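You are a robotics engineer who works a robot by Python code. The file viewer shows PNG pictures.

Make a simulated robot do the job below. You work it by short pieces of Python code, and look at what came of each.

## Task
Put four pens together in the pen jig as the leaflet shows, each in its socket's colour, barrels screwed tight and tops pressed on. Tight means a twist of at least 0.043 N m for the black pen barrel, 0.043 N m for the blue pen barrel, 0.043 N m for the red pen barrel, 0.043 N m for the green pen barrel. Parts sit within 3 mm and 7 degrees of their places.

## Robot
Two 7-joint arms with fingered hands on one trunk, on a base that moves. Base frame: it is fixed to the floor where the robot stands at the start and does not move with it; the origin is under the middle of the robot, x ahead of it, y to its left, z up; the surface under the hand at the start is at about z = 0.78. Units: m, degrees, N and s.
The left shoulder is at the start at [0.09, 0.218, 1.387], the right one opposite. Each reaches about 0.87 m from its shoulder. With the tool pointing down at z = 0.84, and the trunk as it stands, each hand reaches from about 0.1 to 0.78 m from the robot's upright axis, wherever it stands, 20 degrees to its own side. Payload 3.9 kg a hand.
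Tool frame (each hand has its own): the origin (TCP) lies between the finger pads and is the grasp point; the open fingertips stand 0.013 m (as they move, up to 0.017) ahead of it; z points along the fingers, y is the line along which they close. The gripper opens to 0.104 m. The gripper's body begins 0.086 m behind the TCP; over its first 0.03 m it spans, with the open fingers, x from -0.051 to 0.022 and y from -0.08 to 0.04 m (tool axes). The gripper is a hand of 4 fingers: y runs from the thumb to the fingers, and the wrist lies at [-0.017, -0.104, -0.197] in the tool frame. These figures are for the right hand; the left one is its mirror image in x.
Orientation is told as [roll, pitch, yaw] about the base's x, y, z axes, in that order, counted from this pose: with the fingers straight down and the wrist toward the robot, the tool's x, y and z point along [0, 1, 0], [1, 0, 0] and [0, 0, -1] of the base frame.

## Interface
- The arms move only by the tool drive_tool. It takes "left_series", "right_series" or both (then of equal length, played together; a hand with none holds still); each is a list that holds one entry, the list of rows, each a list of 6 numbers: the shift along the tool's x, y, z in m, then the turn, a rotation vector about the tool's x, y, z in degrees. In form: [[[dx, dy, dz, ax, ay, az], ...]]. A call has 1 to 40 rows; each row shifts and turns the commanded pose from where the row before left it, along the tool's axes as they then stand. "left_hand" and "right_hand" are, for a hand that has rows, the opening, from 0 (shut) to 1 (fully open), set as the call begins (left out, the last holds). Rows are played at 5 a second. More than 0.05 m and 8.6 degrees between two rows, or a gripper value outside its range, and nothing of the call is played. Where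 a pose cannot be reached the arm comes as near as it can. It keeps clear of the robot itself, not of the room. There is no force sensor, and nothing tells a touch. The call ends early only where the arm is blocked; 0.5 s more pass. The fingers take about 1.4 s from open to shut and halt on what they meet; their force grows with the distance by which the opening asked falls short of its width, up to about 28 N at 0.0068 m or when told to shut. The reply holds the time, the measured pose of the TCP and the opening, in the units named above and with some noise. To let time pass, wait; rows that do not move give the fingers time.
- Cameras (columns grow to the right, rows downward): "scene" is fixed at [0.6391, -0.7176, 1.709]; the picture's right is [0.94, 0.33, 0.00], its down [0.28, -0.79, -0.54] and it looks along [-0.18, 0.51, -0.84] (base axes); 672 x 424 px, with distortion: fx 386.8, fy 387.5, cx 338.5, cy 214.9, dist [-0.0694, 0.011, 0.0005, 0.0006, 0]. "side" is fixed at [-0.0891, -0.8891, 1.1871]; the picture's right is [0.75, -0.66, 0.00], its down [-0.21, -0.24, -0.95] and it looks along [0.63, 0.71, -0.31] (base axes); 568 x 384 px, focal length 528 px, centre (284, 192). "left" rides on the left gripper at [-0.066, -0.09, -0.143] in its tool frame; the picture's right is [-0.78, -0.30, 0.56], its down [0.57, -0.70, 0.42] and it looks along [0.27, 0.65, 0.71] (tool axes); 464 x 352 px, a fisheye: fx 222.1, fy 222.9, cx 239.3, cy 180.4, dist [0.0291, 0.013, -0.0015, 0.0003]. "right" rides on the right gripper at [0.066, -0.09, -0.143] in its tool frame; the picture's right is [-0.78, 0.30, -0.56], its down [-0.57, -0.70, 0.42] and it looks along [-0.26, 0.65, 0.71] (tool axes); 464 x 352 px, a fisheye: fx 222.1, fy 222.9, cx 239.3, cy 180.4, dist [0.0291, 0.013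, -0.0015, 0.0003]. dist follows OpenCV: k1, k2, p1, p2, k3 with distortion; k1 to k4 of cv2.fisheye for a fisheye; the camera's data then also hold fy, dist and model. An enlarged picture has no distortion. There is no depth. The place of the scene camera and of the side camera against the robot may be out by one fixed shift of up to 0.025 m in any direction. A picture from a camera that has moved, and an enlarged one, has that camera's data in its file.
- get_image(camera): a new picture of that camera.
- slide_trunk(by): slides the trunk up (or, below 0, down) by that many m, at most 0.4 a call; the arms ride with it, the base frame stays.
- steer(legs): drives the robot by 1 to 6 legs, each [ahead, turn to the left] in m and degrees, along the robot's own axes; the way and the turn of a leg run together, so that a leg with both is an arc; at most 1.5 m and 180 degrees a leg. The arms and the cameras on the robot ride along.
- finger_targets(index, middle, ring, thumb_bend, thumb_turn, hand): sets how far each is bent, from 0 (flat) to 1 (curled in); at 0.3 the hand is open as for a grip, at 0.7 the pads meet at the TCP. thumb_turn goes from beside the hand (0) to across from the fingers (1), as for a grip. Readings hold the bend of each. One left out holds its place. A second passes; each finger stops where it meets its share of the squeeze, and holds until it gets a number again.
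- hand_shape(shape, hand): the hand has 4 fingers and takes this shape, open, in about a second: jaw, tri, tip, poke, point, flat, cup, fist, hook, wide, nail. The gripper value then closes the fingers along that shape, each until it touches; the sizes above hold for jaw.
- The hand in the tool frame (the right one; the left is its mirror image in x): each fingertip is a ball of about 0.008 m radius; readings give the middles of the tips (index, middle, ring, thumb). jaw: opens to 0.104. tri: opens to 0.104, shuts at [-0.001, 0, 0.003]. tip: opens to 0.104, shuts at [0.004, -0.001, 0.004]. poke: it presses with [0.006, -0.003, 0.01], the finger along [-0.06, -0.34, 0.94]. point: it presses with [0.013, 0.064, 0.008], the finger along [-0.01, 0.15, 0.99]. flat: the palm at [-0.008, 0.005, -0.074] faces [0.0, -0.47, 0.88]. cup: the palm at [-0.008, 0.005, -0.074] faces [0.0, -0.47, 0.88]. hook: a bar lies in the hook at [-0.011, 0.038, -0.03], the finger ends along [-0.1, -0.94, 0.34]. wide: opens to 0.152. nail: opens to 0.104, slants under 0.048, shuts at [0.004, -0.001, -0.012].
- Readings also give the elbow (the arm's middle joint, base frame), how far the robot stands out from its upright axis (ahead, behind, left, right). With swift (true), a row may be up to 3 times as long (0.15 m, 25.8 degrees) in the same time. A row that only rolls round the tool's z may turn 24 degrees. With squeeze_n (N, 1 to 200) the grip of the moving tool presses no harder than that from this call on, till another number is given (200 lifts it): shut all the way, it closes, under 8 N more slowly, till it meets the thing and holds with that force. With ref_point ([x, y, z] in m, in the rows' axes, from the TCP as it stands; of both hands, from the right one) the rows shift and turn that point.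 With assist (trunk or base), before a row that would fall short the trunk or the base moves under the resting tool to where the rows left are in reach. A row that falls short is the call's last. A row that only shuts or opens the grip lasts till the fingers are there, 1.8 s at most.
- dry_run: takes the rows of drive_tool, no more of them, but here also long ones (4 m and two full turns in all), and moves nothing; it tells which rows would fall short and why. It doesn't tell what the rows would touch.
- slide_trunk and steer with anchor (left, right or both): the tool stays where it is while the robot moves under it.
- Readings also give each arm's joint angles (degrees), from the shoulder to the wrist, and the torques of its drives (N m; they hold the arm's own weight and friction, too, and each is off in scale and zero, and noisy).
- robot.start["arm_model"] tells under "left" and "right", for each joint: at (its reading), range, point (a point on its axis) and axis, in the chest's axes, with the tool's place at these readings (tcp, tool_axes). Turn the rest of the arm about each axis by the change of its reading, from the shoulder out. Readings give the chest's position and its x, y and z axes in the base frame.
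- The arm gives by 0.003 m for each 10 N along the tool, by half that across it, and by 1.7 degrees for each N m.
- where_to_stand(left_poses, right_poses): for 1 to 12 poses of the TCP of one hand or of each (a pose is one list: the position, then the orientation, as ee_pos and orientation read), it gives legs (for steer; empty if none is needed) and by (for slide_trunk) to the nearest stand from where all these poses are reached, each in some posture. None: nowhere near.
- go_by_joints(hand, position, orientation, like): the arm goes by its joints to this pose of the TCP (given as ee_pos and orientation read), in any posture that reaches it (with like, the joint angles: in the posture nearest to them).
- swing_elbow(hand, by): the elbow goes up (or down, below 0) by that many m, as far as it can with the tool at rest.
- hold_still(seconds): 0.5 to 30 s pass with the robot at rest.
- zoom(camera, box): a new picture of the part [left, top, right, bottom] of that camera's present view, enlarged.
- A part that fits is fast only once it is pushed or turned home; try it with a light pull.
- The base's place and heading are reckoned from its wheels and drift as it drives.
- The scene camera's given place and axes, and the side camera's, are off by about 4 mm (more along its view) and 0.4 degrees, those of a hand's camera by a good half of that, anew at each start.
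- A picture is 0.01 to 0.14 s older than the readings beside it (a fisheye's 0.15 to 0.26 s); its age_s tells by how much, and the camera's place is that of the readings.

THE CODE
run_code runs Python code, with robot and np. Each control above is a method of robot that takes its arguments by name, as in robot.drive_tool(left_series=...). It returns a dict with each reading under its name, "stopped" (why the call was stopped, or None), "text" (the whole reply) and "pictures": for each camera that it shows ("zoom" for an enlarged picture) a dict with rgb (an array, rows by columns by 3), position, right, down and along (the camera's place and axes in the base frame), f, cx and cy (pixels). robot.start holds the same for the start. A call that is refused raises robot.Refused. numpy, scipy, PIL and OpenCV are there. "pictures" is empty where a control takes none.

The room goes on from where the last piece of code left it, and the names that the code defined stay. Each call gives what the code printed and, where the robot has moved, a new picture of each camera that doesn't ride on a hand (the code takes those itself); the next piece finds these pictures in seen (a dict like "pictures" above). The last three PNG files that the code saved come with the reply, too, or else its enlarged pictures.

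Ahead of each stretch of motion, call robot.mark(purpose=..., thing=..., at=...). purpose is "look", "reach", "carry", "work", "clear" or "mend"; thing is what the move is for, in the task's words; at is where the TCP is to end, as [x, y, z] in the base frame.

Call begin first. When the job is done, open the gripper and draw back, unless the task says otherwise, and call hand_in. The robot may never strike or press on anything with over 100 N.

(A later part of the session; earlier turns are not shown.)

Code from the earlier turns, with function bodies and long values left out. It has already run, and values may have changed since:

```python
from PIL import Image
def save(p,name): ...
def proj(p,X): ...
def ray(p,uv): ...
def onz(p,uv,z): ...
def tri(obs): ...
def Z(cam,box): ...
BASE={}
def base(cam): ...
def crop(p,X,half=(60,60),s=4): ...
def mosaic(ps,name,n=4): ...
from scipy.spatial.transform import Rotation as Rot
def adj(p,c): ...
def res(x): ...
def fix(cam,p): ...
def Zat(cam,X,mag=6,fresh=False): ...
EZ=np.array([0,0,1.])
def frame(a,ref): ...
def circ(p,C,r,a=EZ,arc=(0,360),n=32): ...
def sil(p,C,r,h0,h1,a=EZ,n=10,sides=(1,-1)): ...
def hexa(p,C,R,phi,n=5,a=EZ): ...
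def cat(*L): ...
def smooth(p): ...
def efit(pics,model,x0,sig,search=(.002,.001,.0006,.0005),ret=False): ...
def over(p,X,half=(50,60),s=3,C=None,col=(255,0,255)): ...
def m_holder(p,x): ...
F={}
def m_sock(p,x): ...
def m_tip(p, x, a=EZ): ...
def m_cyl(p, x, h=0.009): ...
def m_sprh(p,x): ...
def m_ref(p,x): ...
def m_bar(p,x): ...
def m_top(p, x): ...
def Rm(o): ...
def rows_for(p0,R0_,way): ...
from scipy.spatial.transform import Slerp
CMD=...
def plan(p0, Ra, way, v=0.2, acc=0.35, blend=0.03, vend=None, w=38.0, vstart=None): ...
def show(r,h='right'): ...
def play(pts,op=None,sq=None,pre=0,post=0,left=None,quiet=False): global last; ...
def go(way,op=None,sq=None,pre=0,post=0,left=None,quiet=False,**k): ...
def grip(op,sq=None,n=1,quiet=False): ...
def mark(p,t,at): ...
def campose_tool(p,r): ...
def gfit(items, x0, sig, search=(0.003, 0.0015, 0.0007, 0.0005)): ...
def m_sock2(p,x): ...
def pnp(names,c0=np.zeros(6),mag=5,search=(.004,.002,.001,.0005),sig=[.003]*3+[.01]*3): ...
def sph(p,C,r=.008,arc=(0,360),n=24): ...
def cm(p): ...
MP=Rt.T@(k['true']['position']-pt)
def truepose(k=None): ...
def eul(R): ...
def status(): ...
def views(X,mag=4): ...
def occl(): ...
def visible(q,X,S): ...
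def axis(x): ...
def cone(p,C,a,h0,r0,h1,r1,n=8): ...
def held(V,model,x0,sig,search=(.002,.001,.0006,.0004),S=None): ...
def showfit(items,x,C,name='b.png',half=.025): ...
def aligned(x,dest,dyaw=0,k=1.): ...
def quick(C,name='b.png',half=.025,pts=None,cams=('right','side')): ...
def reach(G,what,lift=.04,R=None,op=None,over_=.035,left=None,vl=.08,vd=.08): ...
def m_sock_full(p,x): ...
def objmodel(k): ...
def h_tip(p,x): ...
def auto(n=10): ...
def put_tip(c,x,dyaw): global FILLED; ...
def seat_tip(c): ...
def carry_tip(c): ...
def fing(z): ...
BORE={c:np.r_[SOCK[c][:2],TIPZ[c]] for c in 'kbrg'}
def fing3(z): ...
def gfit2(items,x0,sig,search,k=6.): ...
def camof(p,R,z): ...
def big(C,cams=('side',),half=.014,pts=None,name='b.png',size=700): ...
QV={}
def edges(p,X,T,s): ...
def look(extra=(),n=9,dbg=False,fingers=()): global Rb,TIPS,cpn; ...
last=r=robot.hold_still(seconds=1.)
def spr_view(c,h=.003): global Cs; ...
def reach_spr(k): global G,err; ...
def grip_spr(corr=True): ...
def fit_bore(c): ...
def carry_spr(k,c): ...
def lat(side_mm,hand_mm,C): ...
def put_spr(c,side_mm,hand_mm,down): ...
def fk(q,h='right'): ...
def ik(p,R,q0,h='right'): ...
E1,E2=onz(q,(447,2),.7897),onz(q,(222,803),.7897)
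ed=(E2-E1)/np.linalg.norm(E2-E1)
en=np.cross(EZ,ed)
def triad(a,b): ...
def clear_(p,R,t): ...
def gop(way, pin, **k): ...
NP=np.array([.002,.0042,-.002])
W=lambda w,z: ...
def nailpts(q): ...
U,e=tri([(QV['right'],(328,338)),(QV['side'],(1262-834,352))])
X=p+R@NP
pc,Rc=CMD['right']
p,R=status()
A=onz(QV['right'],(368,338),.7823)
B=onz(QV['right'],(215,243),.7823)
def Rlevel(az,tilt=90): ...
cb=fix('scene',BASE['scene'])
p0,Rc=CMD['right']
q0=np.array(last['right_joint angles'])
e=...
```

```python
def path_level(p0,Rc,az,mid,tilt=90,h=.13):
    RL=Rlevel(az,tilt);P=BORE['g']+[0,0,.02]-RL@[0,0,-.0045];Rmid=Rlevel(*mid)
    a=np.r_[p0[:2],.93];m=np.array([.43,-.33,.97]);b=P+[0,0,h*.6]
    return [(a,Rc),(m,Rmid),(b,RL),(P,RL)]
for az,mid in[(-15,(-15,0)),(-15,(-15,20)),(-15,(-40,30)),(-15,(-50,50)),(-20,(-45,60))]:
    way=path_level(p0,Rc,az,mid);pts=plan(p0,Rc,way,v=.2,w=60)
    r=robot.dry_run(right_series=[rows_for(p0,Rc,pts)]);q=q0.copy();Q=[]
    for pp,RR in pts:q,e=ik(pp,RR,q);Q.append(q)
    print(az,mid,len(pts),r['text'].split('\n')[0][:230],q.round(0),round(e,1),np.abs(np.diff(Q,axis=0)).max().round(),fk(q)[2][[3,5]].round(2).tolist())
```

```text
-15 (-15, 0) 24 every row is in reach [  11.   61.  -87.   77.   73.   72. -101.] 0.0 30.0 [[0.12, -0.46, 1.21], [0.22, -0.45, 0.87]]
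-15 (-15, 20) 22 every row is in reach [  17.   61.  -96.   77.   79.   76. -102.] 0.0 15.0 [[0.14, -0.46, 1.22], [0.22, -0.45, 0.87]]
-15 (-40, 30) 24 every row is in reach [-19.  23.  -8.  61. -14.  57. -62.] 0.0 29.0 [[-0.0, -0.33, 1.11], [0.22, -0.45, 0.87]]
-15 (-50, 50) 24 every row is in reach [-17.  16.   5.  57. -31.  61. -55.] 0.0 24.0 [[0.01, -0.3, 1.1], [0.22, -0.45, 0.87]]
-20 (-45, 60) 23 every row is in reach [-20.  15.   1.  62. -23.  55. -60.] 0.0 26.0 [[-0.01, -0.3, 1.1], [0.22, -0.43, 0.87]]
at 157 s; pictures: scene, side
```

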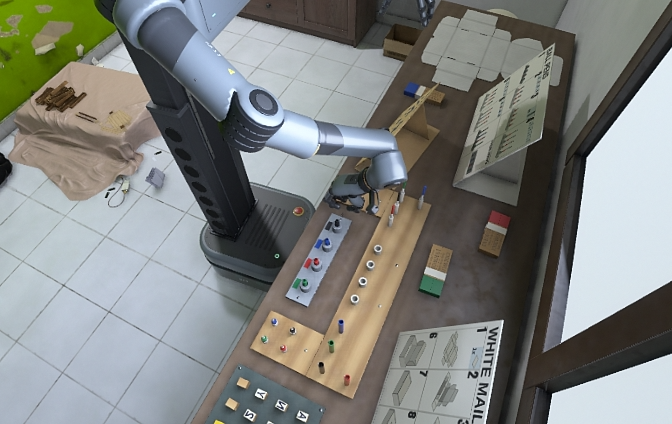

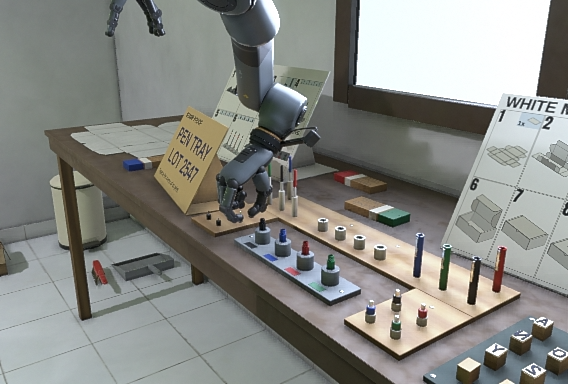

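```python
us=(A-B)/np.linalg.norm(A-B);PS=A-us*.0054;PS[2]=.78;print(PS,(PS-E1)@en)
R165=Rm([0,0,165]);NPn=np.array([.0035,-.0017,-.0025]);off=np.array([.0025,-.001,-.0005])
mark('mend','fallen spring',PS-R165@NPn)
r=gop([(PS+[0,0,.02],R165,.03),(PS+[0,0,.005],R165,.015)],NPn,blend=.005,op=.12)
look(['sock_k','sock_b']);p,R=status();X=p+R@NPn;print('err',X-PS,R.T@(X-PS))
big(PS+[0,0,.005],cams=('right','side'),half=.025,size=700,pts=lambda q:np.vstack([fing(q),A,B]))
```

```text
[ 0.4452 -0.1561  0.78  ] 0.013517809948919645
t 158.7 stop None pos [0.4428, -0.1515, 0.7802] cmd [ 0.442  -0.1512  0.783 ] ori [0.3, -0.2, 165.0] w 0.0116 tips [[0.0075, 0.0127, -0.0119], [-0.0119, -0.0025, -0.0463], [-0.0289, -0.0072, -0.0542], [0.0008, -0.0152, -0.0133]]
pnp ['sock_k', 'sock_b', 'spr3'] q 0.098 tips []
true [ 0.4441 -0.1513  0.7832] true-cmd [ 0.0022 -0.      0.0002] true-read [0.0013 0.0002 0.003 ] eul [  0.3043  -0.2493 165.0834] pinch [ 0.4444 -0.1556  0.7959]
err [-0.0003  0.001   0.0058] [-0.0008  0.0006 -0.0058]
[(744, 744, 3), (640, 640, 3)]
at 159 s; pictures: scene, side, b.png
```

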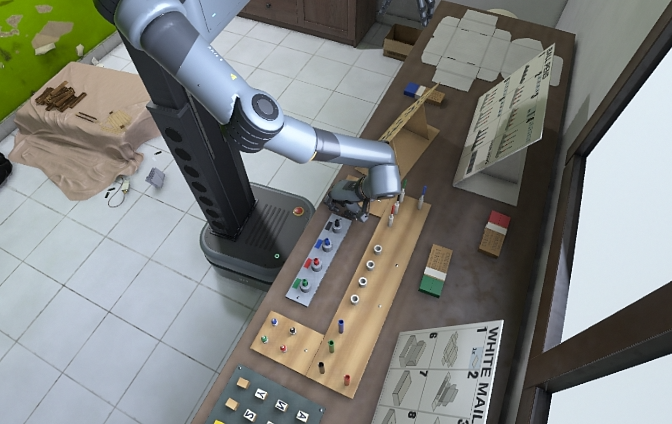

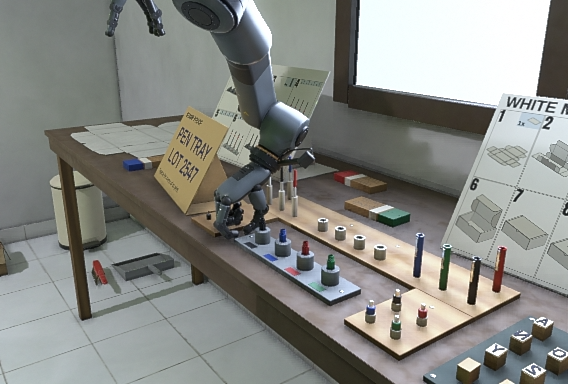

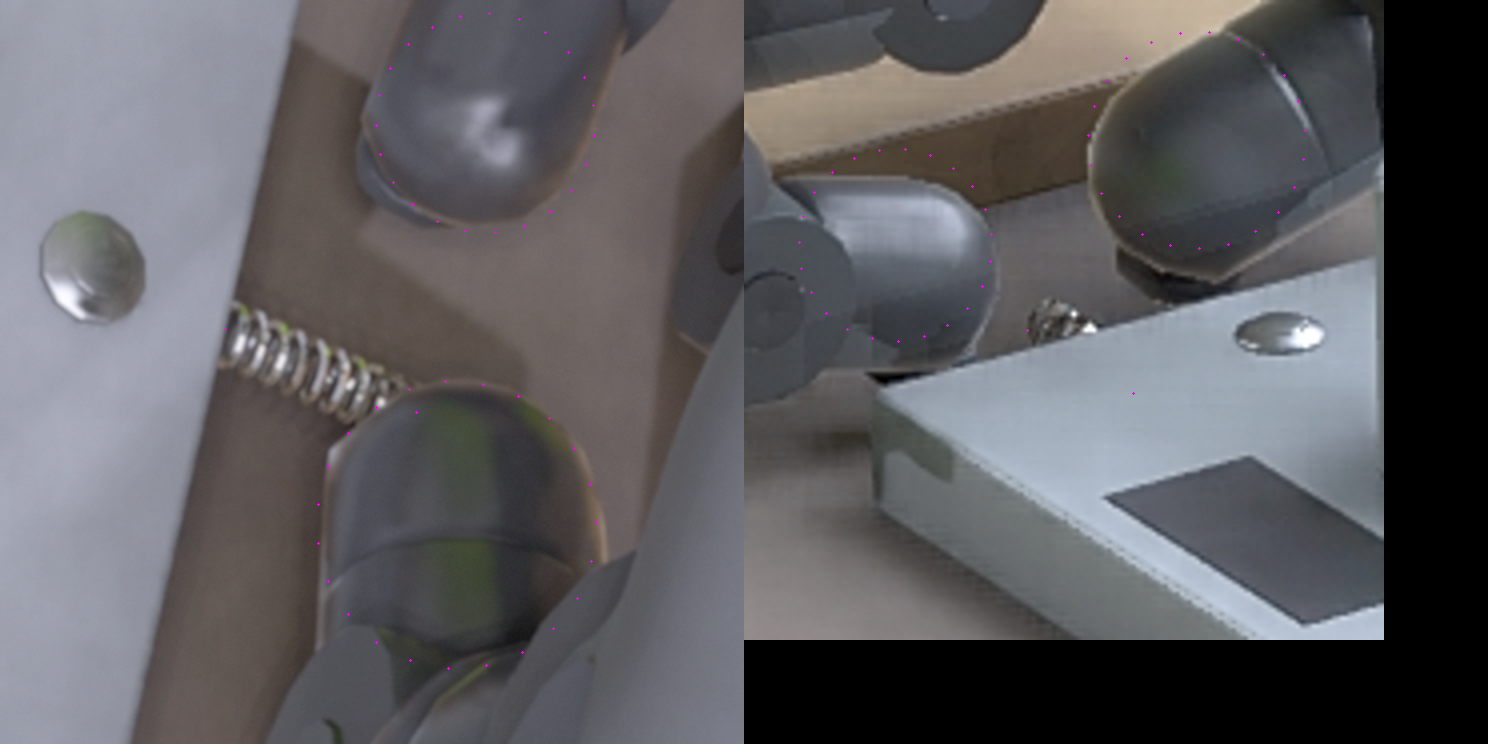

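```python
pc,Rc=CMD['right']
r=go([(pc+[.0002,-.0009,-.0065],Rc,.012)])
look(['sock_k','sock_b']);p,R=status();X=p+R@NPn;print('err',X-PS,R.T@(X-PS))
big(PS+[0,0,.005],cams=('right','side'),half=.02,size=600,name='a.png')
```

```text
t 159.7 stop None pos [0.4426, -0.1534, 0.7751] cmd [ 0.4422 -0.1521  0.7765] ori [0.3, -0.1, 165.0] w 0.012 tips [[0.0075, 0.0127, -0.0119], [-0.0119, -0.0025, -0.0463], [-0.0289, -0.0072, -0.0542], [0.0008, -0.0152, -0.0133]]
pnp ['sock_k', 'sock_b', 'spr3'] q 0.083 tips []
true [ 0.4454 -0.153   0.777 ] true-cmd [ 0.0032 -0.0009  0.0005] true-read [0.0028 0.0004 0.0019] eul [  0.3057  -0.1582 165.0813] pinch [ 0.4455 -0.1573  0.7896]
err [ 0.0009 -0.0008 -0.0005] [ 0.0005 -0.0011  0.0005]
[(608, 608, 3), (640, 640, 3)]
at 160 s; pictures: scene, side, a.png
```

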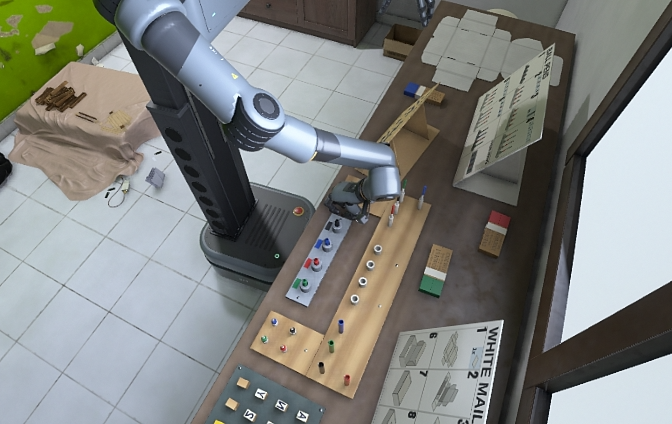

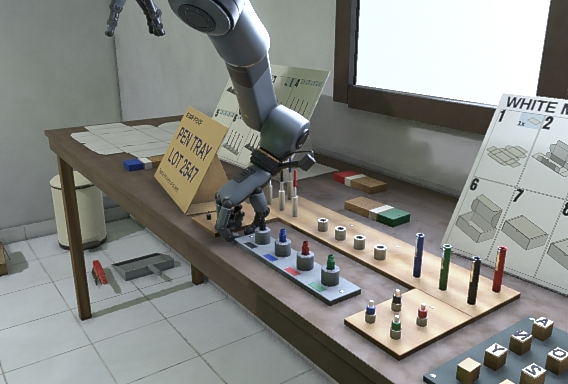

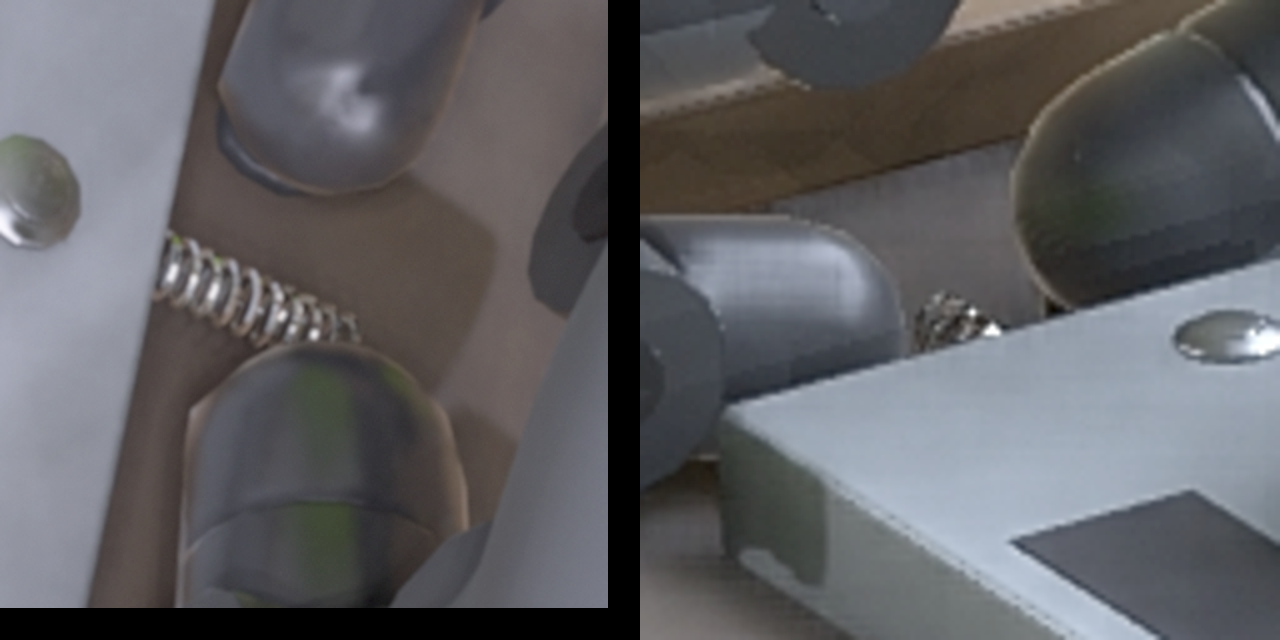

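```python
pc,Rc=CMD['right']
r=go([(pc+[-.0006,.0002,-.002],Rc,.01)])
r=grip(0,5,n=2);print(r['right_bend'])
look(['sock_k','sock_b']);p,R=status()
big(PS+[0,0,.005],cams=('right','side'),half=.02,size=600,name='a.png')
```

```text
t 160.2 stop None pos [0.4425, -0.1533, 0.7748] cmd [ 0.4416 -0.1519  0.7745] ori [0.3, 0.0, 164.9] w 0.0126 tips [[0.0075, 0.0127, -0.0119], [-0.0119, -0.0025, -0.0463], [-0.0289, -0.0072, -0.0542], [0.0013, -0.0152, -0.0142]]
t 161.1 stop None pos [0.4438, -0.1517, 0.7749] cmd [ 0.4416 -0.1519  0.7745] ori [0.3, -0.1, 164.9] w 0.0012 tips [[0.008, 0.0048, -0.012], [-0.0119, -0.0025, -0.0463], [-0.0289, -0.0072, -0.0542], [0.0008, -0.0094, -0.0141]]
[0.76, 0.93, 0.95, 0.53, 1.0]
pnp ['sock_k', 'sock_b', 'spr3'] q 0.102 tips []
true [ 0.4445 -0.1529  0.7761] true-cmd [ 0.003  -0.001   0.0016] true-read [ 0.0007 -0.0012  0.0012] eul [  0.2922  -0.1508 165.0167] pinch [ 0.4457 -0.1577  0.7891]
[(608, 608, 3), (640, 640, 3)]
at 161 s; pictures: scene, side, a.png
```

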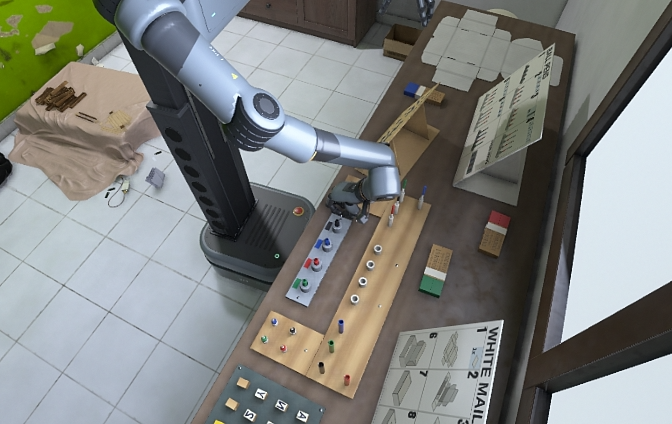

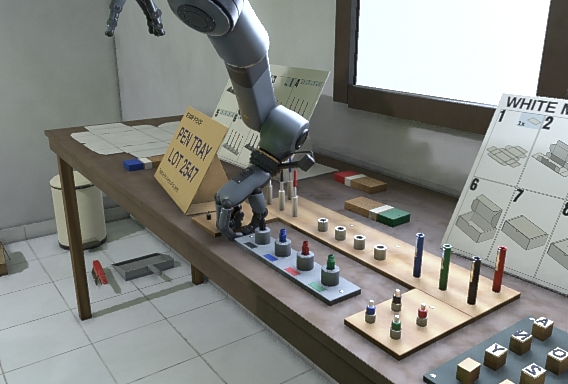

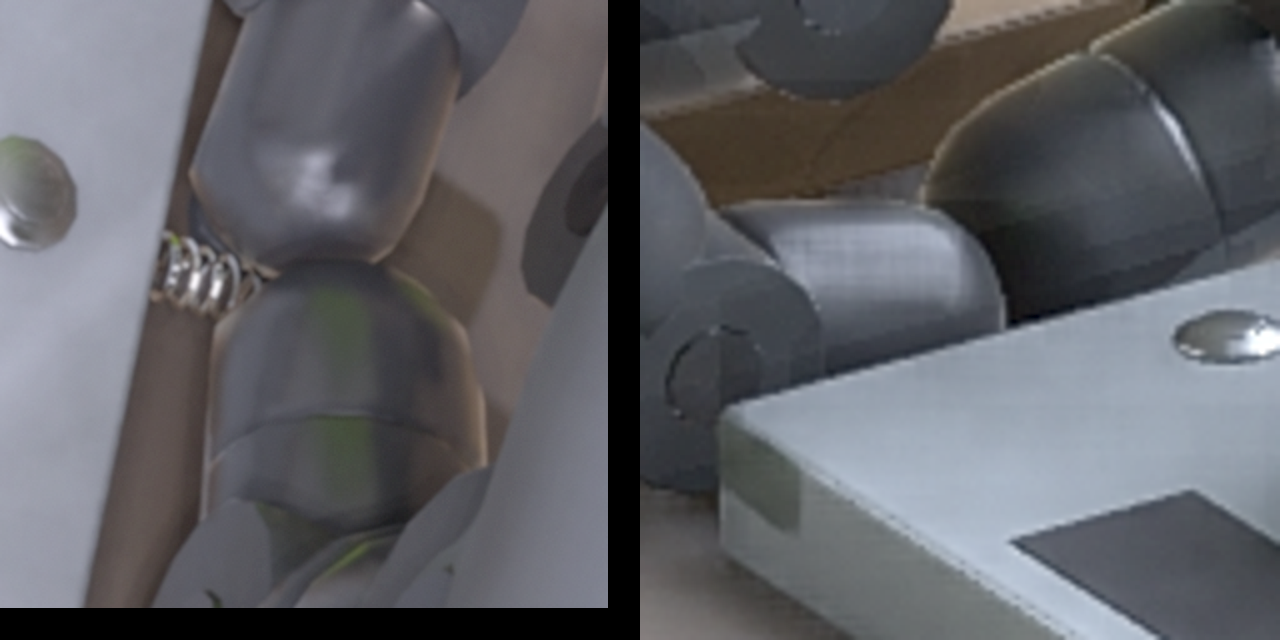

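```python
pc,Rc=CMD['right']
r=go([(pc+[0,0,.005],Rc,.015),(pc+en*.002+[0,0,.02],Rc,.03)],blend=.003,pre=1)
look(['sock_k','sock_b']);p,R=status()
big(p+R@[.008,0,-.005],cams=('right','side'),half=.018,size=700,name='a.png')
```

```text
t 162.7 stop None pos [0.4426, -0.1523, 0.7932] cmd [ 0.4417 -0.15    0.7945] ori [0.3, 0.0, 164.9] w 0.0001 tips [[0.008, 0.0048, -0.012], [-0.0106, -0.0028, -0.0551], [-0.031, -0.0057, -0.0629], [0.0008, -0.0094, -0.0141]]
pnp ['sock_k', 'sock_b', 'spr3'] q 0.09 tips []
true [ 0.4437 -0.1518  0.7928] true-cmd [ 0.002  -0.0018 -0.0017] true-read [ 0.0011  0.0005 -0.0004] eul [  0.3598  -0.0689 165.0511] pinch [ 0.4448 -0.1565  0.8059]
[(810, 810, 3), (696, 696, 3)]
at 163 s; pictures: scene, side, a.png
```

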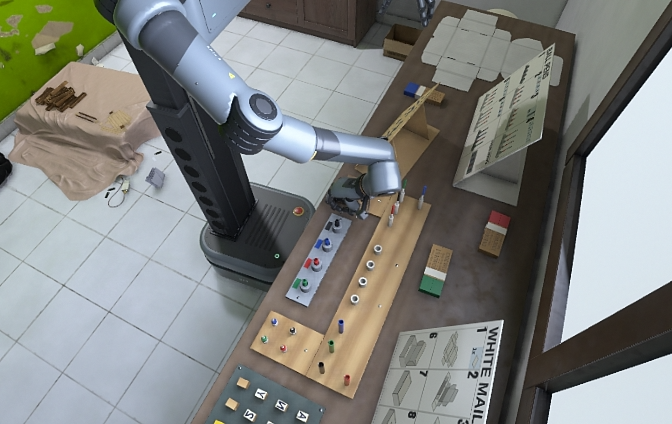

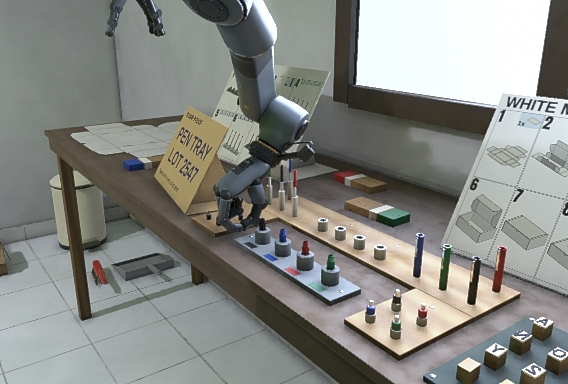

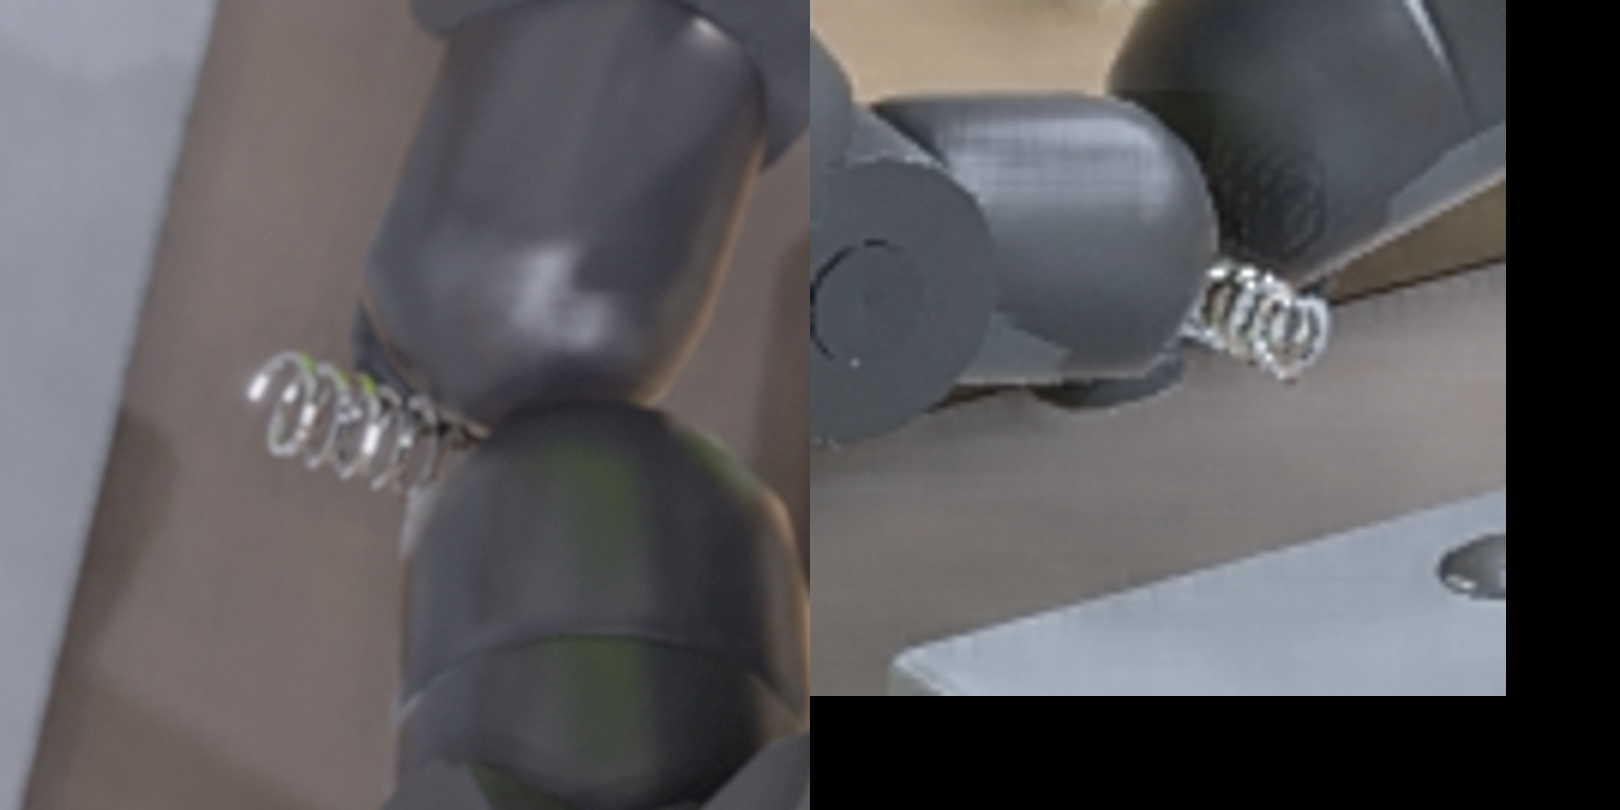

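```python
S1_,e=tri([(QV['right'],(275,403)),(QV['side'],(1298-810,335))]);print(R.T@(S1_-p),e)
S2_,e=tri([(QV['right'],(420,450)),(QV['side'],(1222-810,300))]);print(R.T@(S2_-p),e)
a=[QV['right']['rgb'].copy(),QV['side']['rgb'].copy()];C_=p+R@[.008,0,-.005]
last=r=robot.hold_still(seconds=2.);show(r)
big(C_,cams=('right','side'),half=.018,size=700,name='a.png')
```

```text
[ 0.0146 -0.0051 -0.0075] [9.445219452678033e-05, 9.445219452674452e-05]
[ 0.0079 -0.0034 -0.0075] [0.00024140602139026632, 0.00024140602139028573]
t 164.7 stop None pos [0.4425, -0.1521, 0.793] cmd [ 0.4417 -0.15    0.7945] ori [0.3, -0.1, 164.9] w 0.0001 tips [[0.008, 0.0048, -0.012], [-0.0106, -0.0028, -0.0551], [-0.031, -0.0057, -0.0629], [0.0008, -0.0094, -0.0141]]
[(816, 816, 3), (696, 696, 3)]
at 165 s; pictures: scene, side, a.png
```

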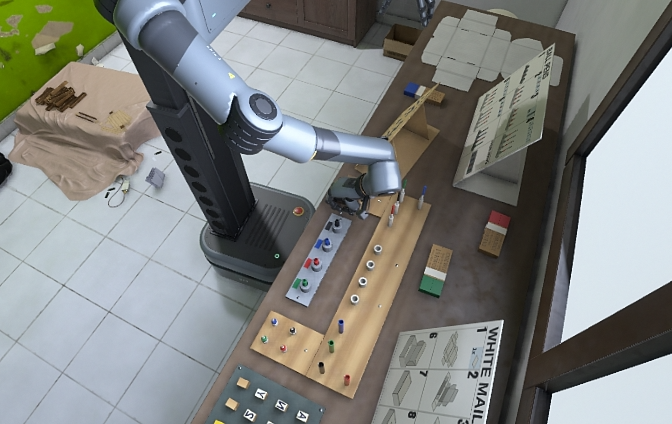

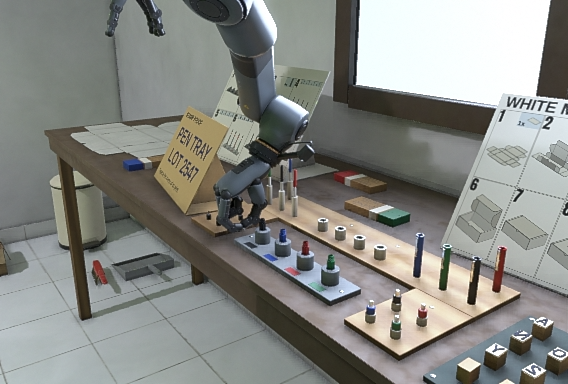

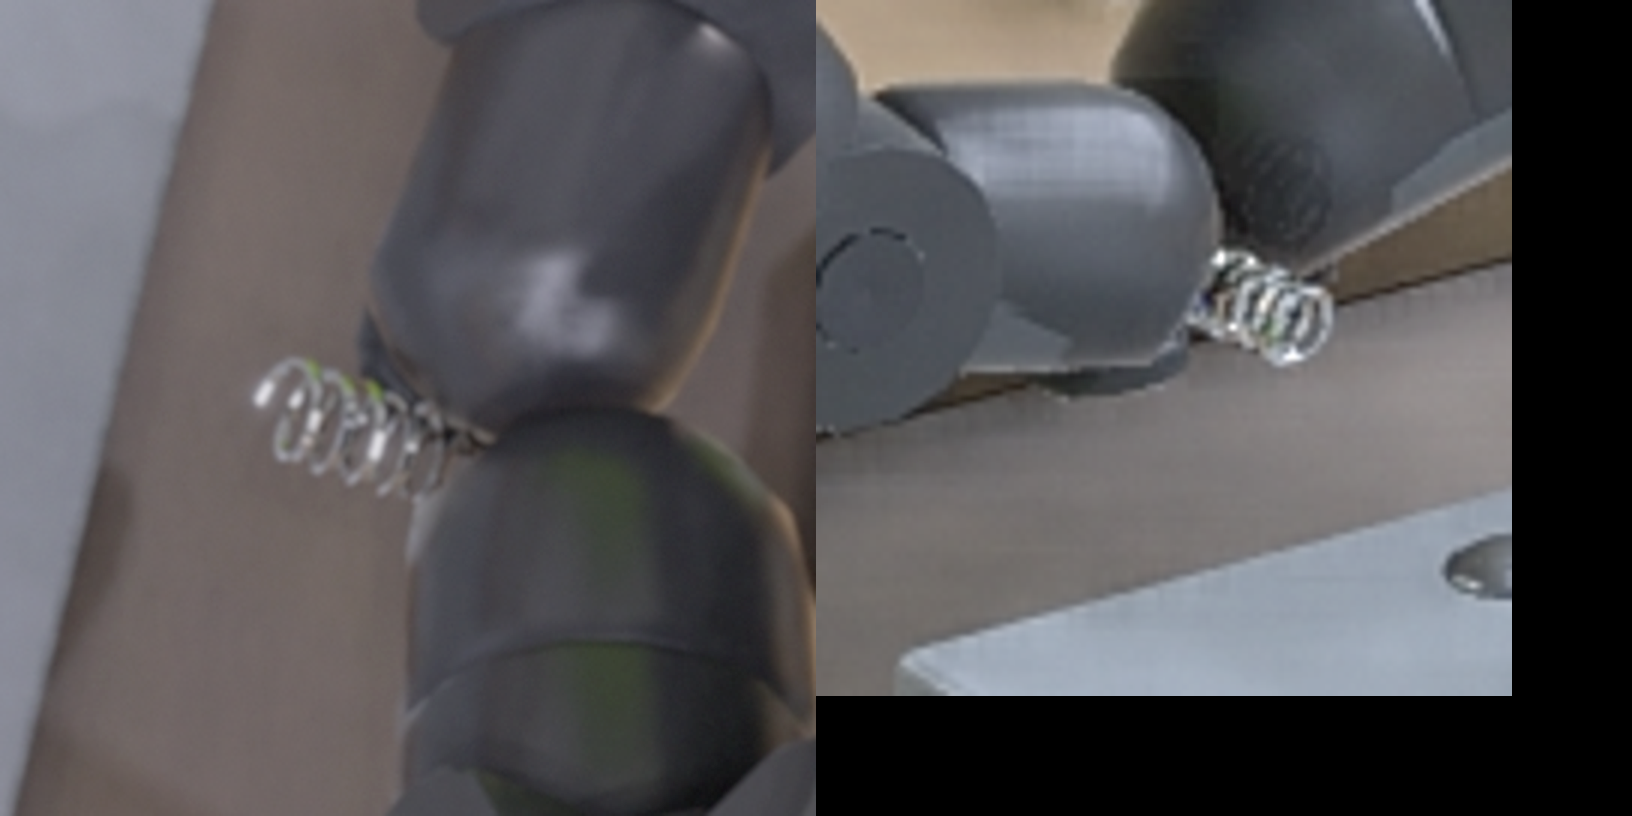

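```python
SE=np.array([.015,-.0052,-.0075]);sa=np.array([.97,-.24,0]);sa/=np.linalg.norm(sa)
def Rlev(az):
    a=np.radians(az);return triad(-EZ,np.array([np.cos(a),np.sin(a),0]))@triad(sa,EZ).T
RL=Rlev(-15);off=np.array([.002,-.0008,0]);P=BORE['g']+[0,0,.012]-RL@SE-off
p0,Rc=CMD['right']
way=[(p0+[0,0,.05],Rc,.1),(np.r_[p0[0],p0[1]-.02,.92],Rm([0,0,150])),(np.array([.43,-.33,.97]),Rlevel(-15,20)),(P+[0,0,.075],RL),(P,RL,.06)]
pts=plan(p0,Rc,way,v=.15,w=36);print(len(pts))
r=robot.dry_run(right_series=[rows_for(p0,Rc,pts)]);print(r['text']);q=np.array(last['right_joint angles'])
for pp,RR in pts[::2]+pts[-1:]:q,e=ik(pp,RR,q);print(q.round(0),round(e,1),fk(q)[2][[3,5]].round(2).tolist(),(pp+RR@MP).round(2))
```

```text
34
every row is in reach
right fingertips at the last pose, as now bent (base frame): [[0.429, -0.389, 0.855], [0.384, -0.39, 0.871], [0.375, -0.394, 0.889], [0.423, -0.403, 0.858]]
[  54.   30.  -88.   63.  106.  -76. -130.] 0.0 [[0.32, -0.3, 1.23], [0.55, -0.16, 1.0]] [ 0.51 -0.24  0.94]
[  56.   37.  -87.   73.  107.  -77. -125.] 0.0 [[0.32, -0.33, 1.25], [0.55, -0.16, 1.04]] [ 0.51 -0.24  0.98]
[  58.   47.  -84.   86.  111.  -76. -116.] 0.0 [[0.31, -0.37, 1.28], [0.54, -0.19, 1.09]] [ 0.5  -0.26  1.03]
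[  57.   58.  -82.   96.  114.  -69. -107.] 0.0 [[0.29, -0.42, 1.31], [0.53, -0.24, 1.12]] [ 0.47 -0.29  1.06]
[  54.   69.  -80.  103.  115.  -59. -102.] 0.0 [[0.25, -0.45, 1.33], [0.5, -0.29, 1.14]] [ 0.43 -0.33  1.07]
[ 51.  78. -80. 110. 116. -48. -97.] 0.0 [[0.22, -0.48, 1.35], [0.46, -0.33, 1.15]] [ 0.39 -0.36  1.08]
[ 48.  87. -80. 115. 118. -36. -93.] 0.0 [[0.18, -0.49, 1.38], [0.43, -0.37, 1.15]] [ 0.36 -0.37  1.08]
[ 45.  95. -81. 120. 119. -23. -88.] 0.0 [[0.15, -0.5, 1.4], [0.39, -0.4, 1.16]] [ 0.32 -0.38  1.08]
[ 44. 100. -85. 125. 116.  -9. -80.] 0.0 [[0.13, -0.5, 1.42], [0.35, -0.42, 1.16]] [ 0.3  -0.39  1.08]
[ 36. 102. -88. 127.  98.  12. -75.] 0.0 [[0.12, -0.51, 1.42], [0.31, -0.42, 1.13]] [ 0.28 -0.4   1.04]
[ 30.  99. -90. 125.  94.  31. -83.] 0.0 [[0.12, -0.51, 1.4], [0.27, -0.43, 1.09]] [ 0.26 -0.4   0.99]
[ 24.  92. -92. 118.  88.  49. -88.] 0.0 [[0.12, -0.51, 1.36], [0.24, -0.44, 1.04]] [ 0.26 -0.41  0.94]
[ 19.  83. -92. 107.  82.  66. -92.] 0.0 [[0.12, -0.5, 1.32], [0.22, -0.44, 0.98]] [ 0.27 -0.42  0.89]
[ 16.  73. -91.  94.  77.  79. -94.] 0.0 [[0.13, -0.49, 1.26], [0.22, -0.45, 0.93]] [ 0.28 -0.43  0.85]
[ 15.  69. -92.  88.  76.  81. -93.] 0.0 [[0.13, -0.48, 1.25], [0.22, -0.45, 0.91]] [ 0.28 -0.43  0.83]
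[ 15.  64. -92.  81.  76.  82. -91.] 0.0 [[0.13, -0.47, 1.23], [0.22, -0.45, 0.88]] [ 0.28 -0.43  0.81]
[ 15.  59. -92.  73.  76.  83. -89.] 0.0 [[0.13, -0.45, 1.2], [0.22, -0.45, 0.86]] [ 0.28 -0.43  0.78]
[ 14.  57. -93.  71.  76.  84. -88.] 0.0 [[0.13, -0.45, 1.2], [0.22, -0.45, 0.85]] [ 0.28 -0.43  0.78]
at 165 s; pictures: scene, side
```

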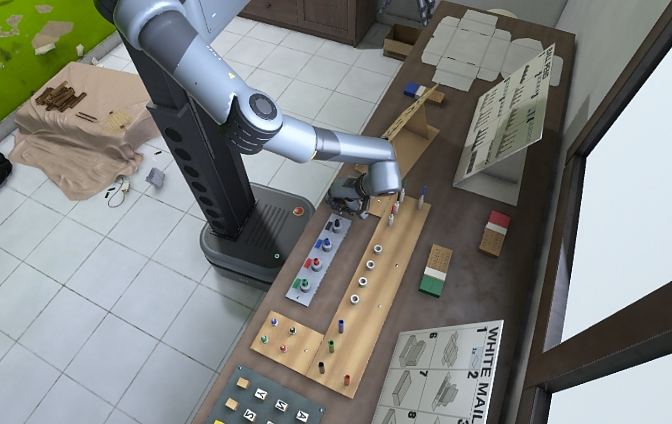

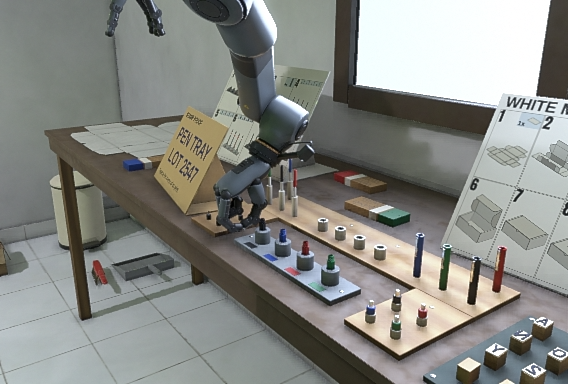

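```python
import inspect
print([ (np.round(p,3).tolist()) for p,R in pts[::3]])
mark('carry','spring for the green pen',P)
r=play(pts)
print(last['text'])
pc,Rc=CMD['right'];E=pc+[.0022,-.0006,0]+Rc@SE;print(E,BORE['g'])
zs=[Zat(c,E,m) for c,m in (('side',6),('scene',6),('right',4))]
mosaic(zs,'b.png',3)
```

```text
[[0.442, -0.15, 0.801], [0.442, -0.155, 0.863], [0.441, -0.185, 0.925], [0.437, -0.229, 0.938], [0.434, -0.273, 0.952], [0.431, -0.317, 0.966], [0.432, -0.345, 0.963], [0.434, -0.365, 0.954], [0.436, -0.385, 0.944], [0.438, -0.397, 0.926], [0.438, -0.398, 0.893], [0.438, -0.398, 0.863]]
t 172.5 stop None pos [0.4382, -0.3979, 0.8603] cmd [ 0.4377 -0.3977  0.8629] ori [-89.9, -13.6, 75.0] w 0.0001 tips [[0.0069, 0.0014, -0.0132], [-0.0106, -0.0028, -0.0551], [-0.031, -0.0057, -0.0629], [0.0003, -0.0078, -0.0129]]
t: 172.5
left_ee_pos: [0.4693, 0.2618, 1.1406]
left_orientation: [0.0, 0.0, 0.0]
left_width: 0.1036
left_shape: jaw
left_bend: [0.3, 0.3, 0.3, 0.3, 0.98]
left_fingertips: [[-0.0122, 0.0591, 0.0025], [0.0109, 0.0599, 0.0039], [0.0351, 0.0604, 0.0002], [-0.0005, -0.0594, 0.001]]
left_joint angles: [64.9, 104.8, -72.2, 128.7, -112.5, 47.7, -125.8]
left_joint torques: [8.84, 5.73, 7.04, -0.84, 0.3, -0.54, -0.03]
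left_elbow: [0.1312, 0.4941, 1.4556]
right_ee_pos: [0.4382, -0.3979, 0.8603]
right_orientation: [-89.9, -13.6, 75.0]
right_width: 0.0001
right_shape: nail
right_bend: [0.77, 1.0, 1.0, 0.54, 1.0]
right_fingertips: [[0.0069, 0.0014, -0.0132], [-0.0106, -0.0028, -0.0551], [-0.031, -0.0057, -0.0629], [0.0003, -0.0078, -0.0129]]
right_joint angles: [-10.3, 44.6, -45.2, 64.8, 37.1, 66.9, -74.8]
right_joint torques: [2.65, 8.18, 4.37, 2.68, -0.44, 1.08, 0.09]
right_elbow: [0.0386, -0.4124, 1.1478]
right joints allow a turn about the tool's z of: [40.0, -110.0]
trunk travel left (down, up): [-0.823, 0.117]
robot x, y, heading: [0.0, -0.0019, 0.2]
stands out: [0.546, 0.235, 0.574, 0.494]
chest position: [0.0002, 0.0009, 1.37]
chest axes: [[1.0, 0.0, -0.0002], [0.0, 1.0, 0.0], [0.0002, 0.0, 1.0]]
[ 0.4322 -0.3978  0.8471] [ 0.432  -0.398   0.8351]
at 172 s; pictures: scene, side
```

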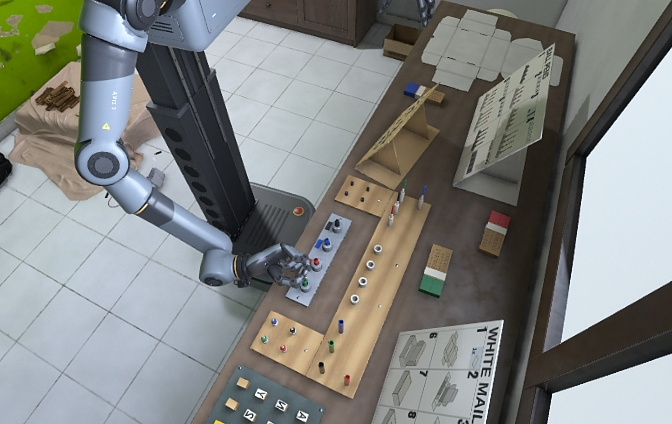

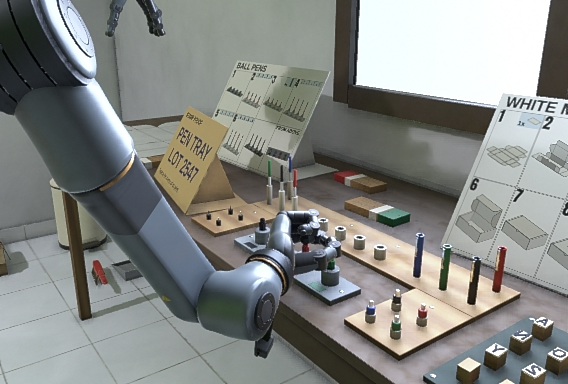

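```python
C=BORE['g']+[0,0,.01]
cpn=np.array([.0015,.001,-.001,.005,.004,.002])
big(C,cams=('side','scene','right'),half=.022,size=600,pts=lambda q:circ(q,BORE['g'],.0035)[0])
Image.fromarray(BASE['right']['rgb']).save('a.png')
```

```text
[(528, 528, 3), (648, 648, 3), (588, 588, 3)]
at 172 s; pictures: b.png, a.png
```

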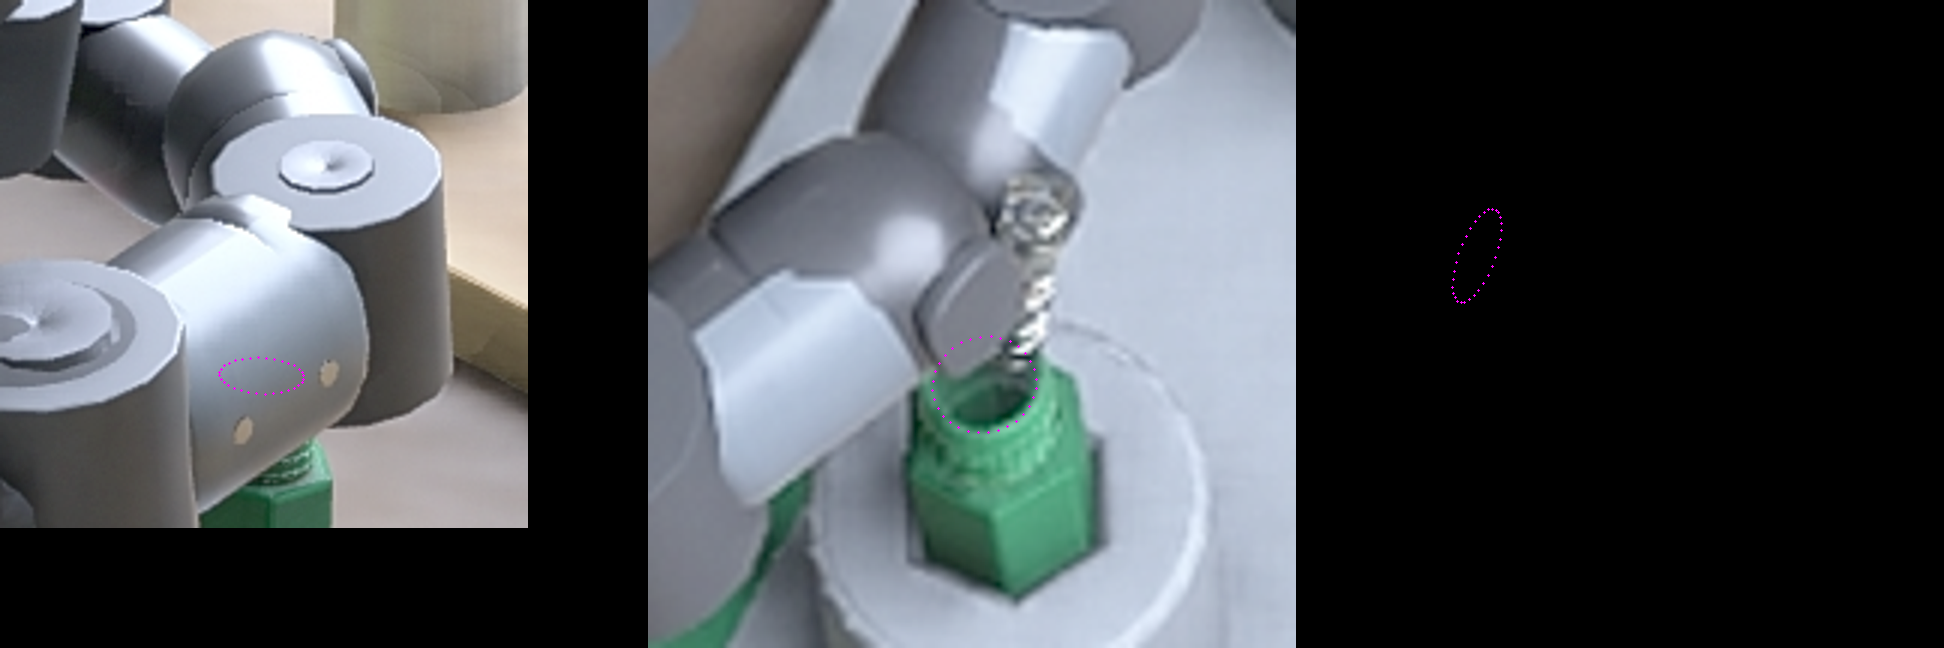

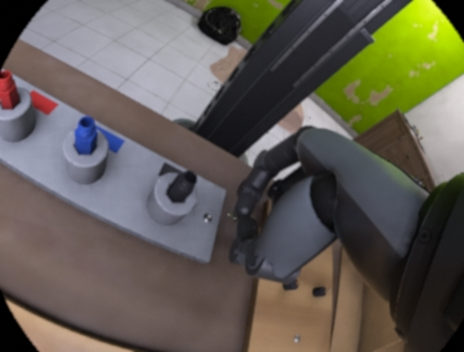

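```python
b=base('right');Image.fromarray(b['rgb']).resize((928,704)).save('a.png')
big(C,cams=('scene','right'),half=.022,size=700,pts=lambda q:circ(q,BORE['g'],.0035)[0])
```

```text
[(648, 648, 3), (684, 684, 3)]
at 172 s; pictures: a.png, b.png
```

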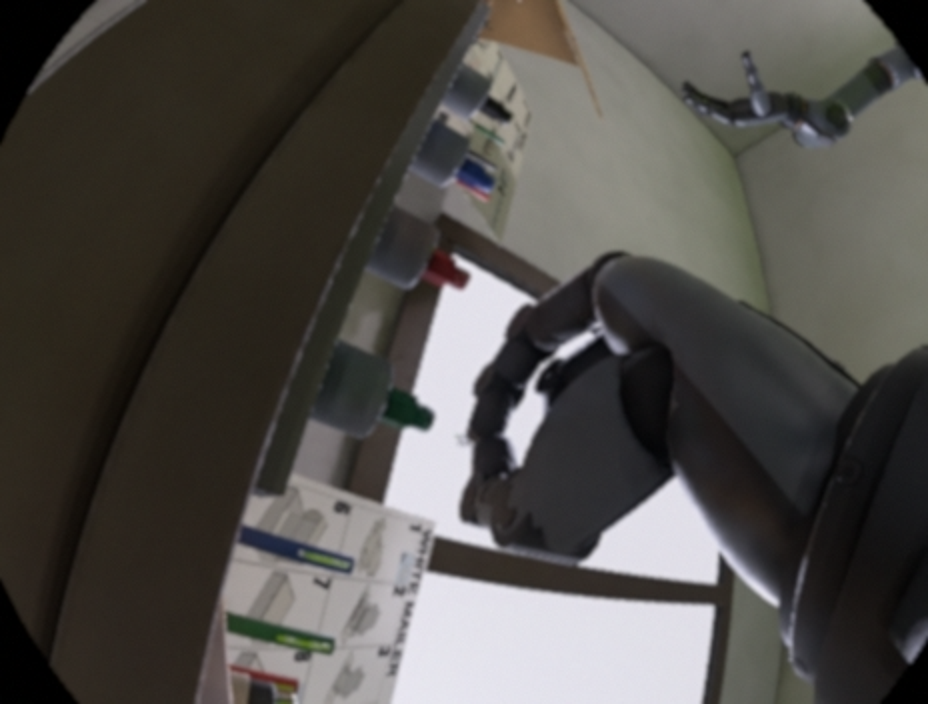

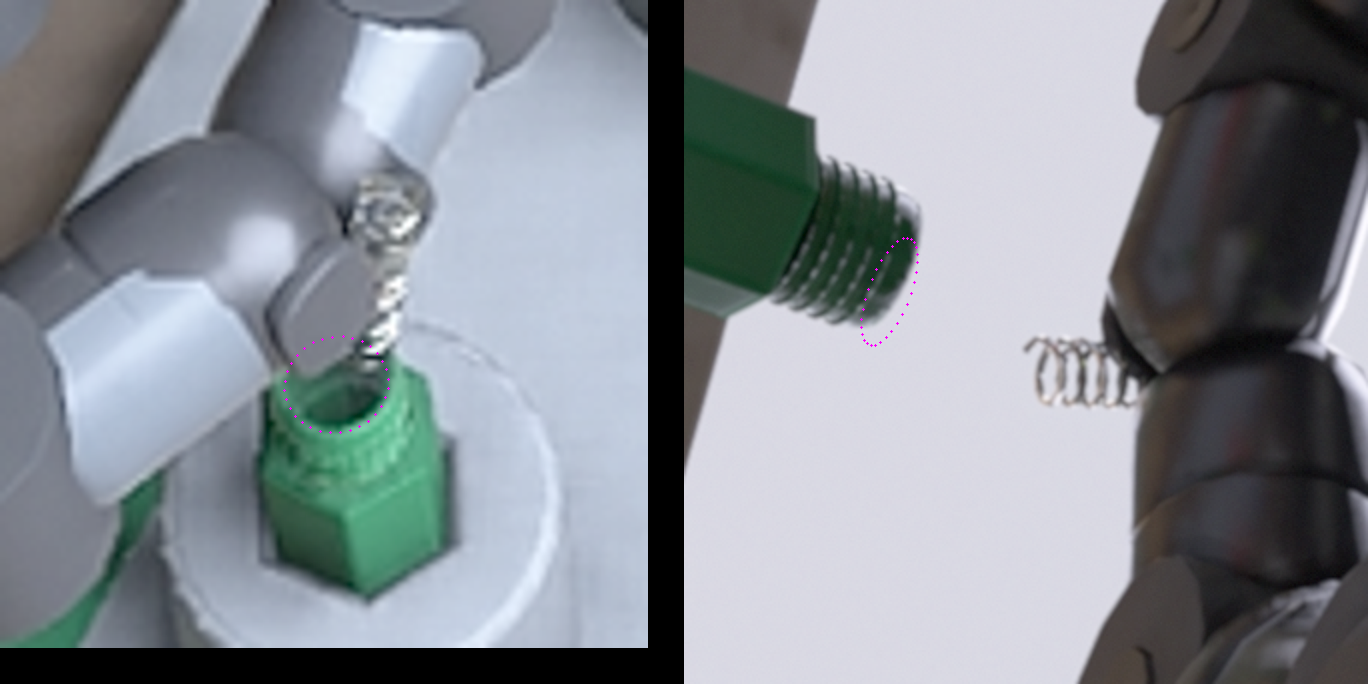

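```python
ims=[]
for X in (BORE['g'],BORE['r'],BORE['b'],F['bar_b'][:3]):
    z=adj(Zat('right',X,6),cpn)
    if X is BORE['g'] or X is BORE['r'] or X is BORE['b']:
        pp=np.vstack([circ(z,X,.0043)[0],sil(z,X,.0045,-.007,-.001,n=5)[0],circ(z,X-[0,0,.0212],.0139)[0]])
    else: pp=np.vstack([circ(z,X,.006)[0],sil(z,X,.006,-.03,0)[0]])
    ims.append(over(z,pp,(120,120),2,C=X-[0,0,.008]))
mosaic(ims,'b.png',4)
```

```text
at 172 s; pictures: b.png
```

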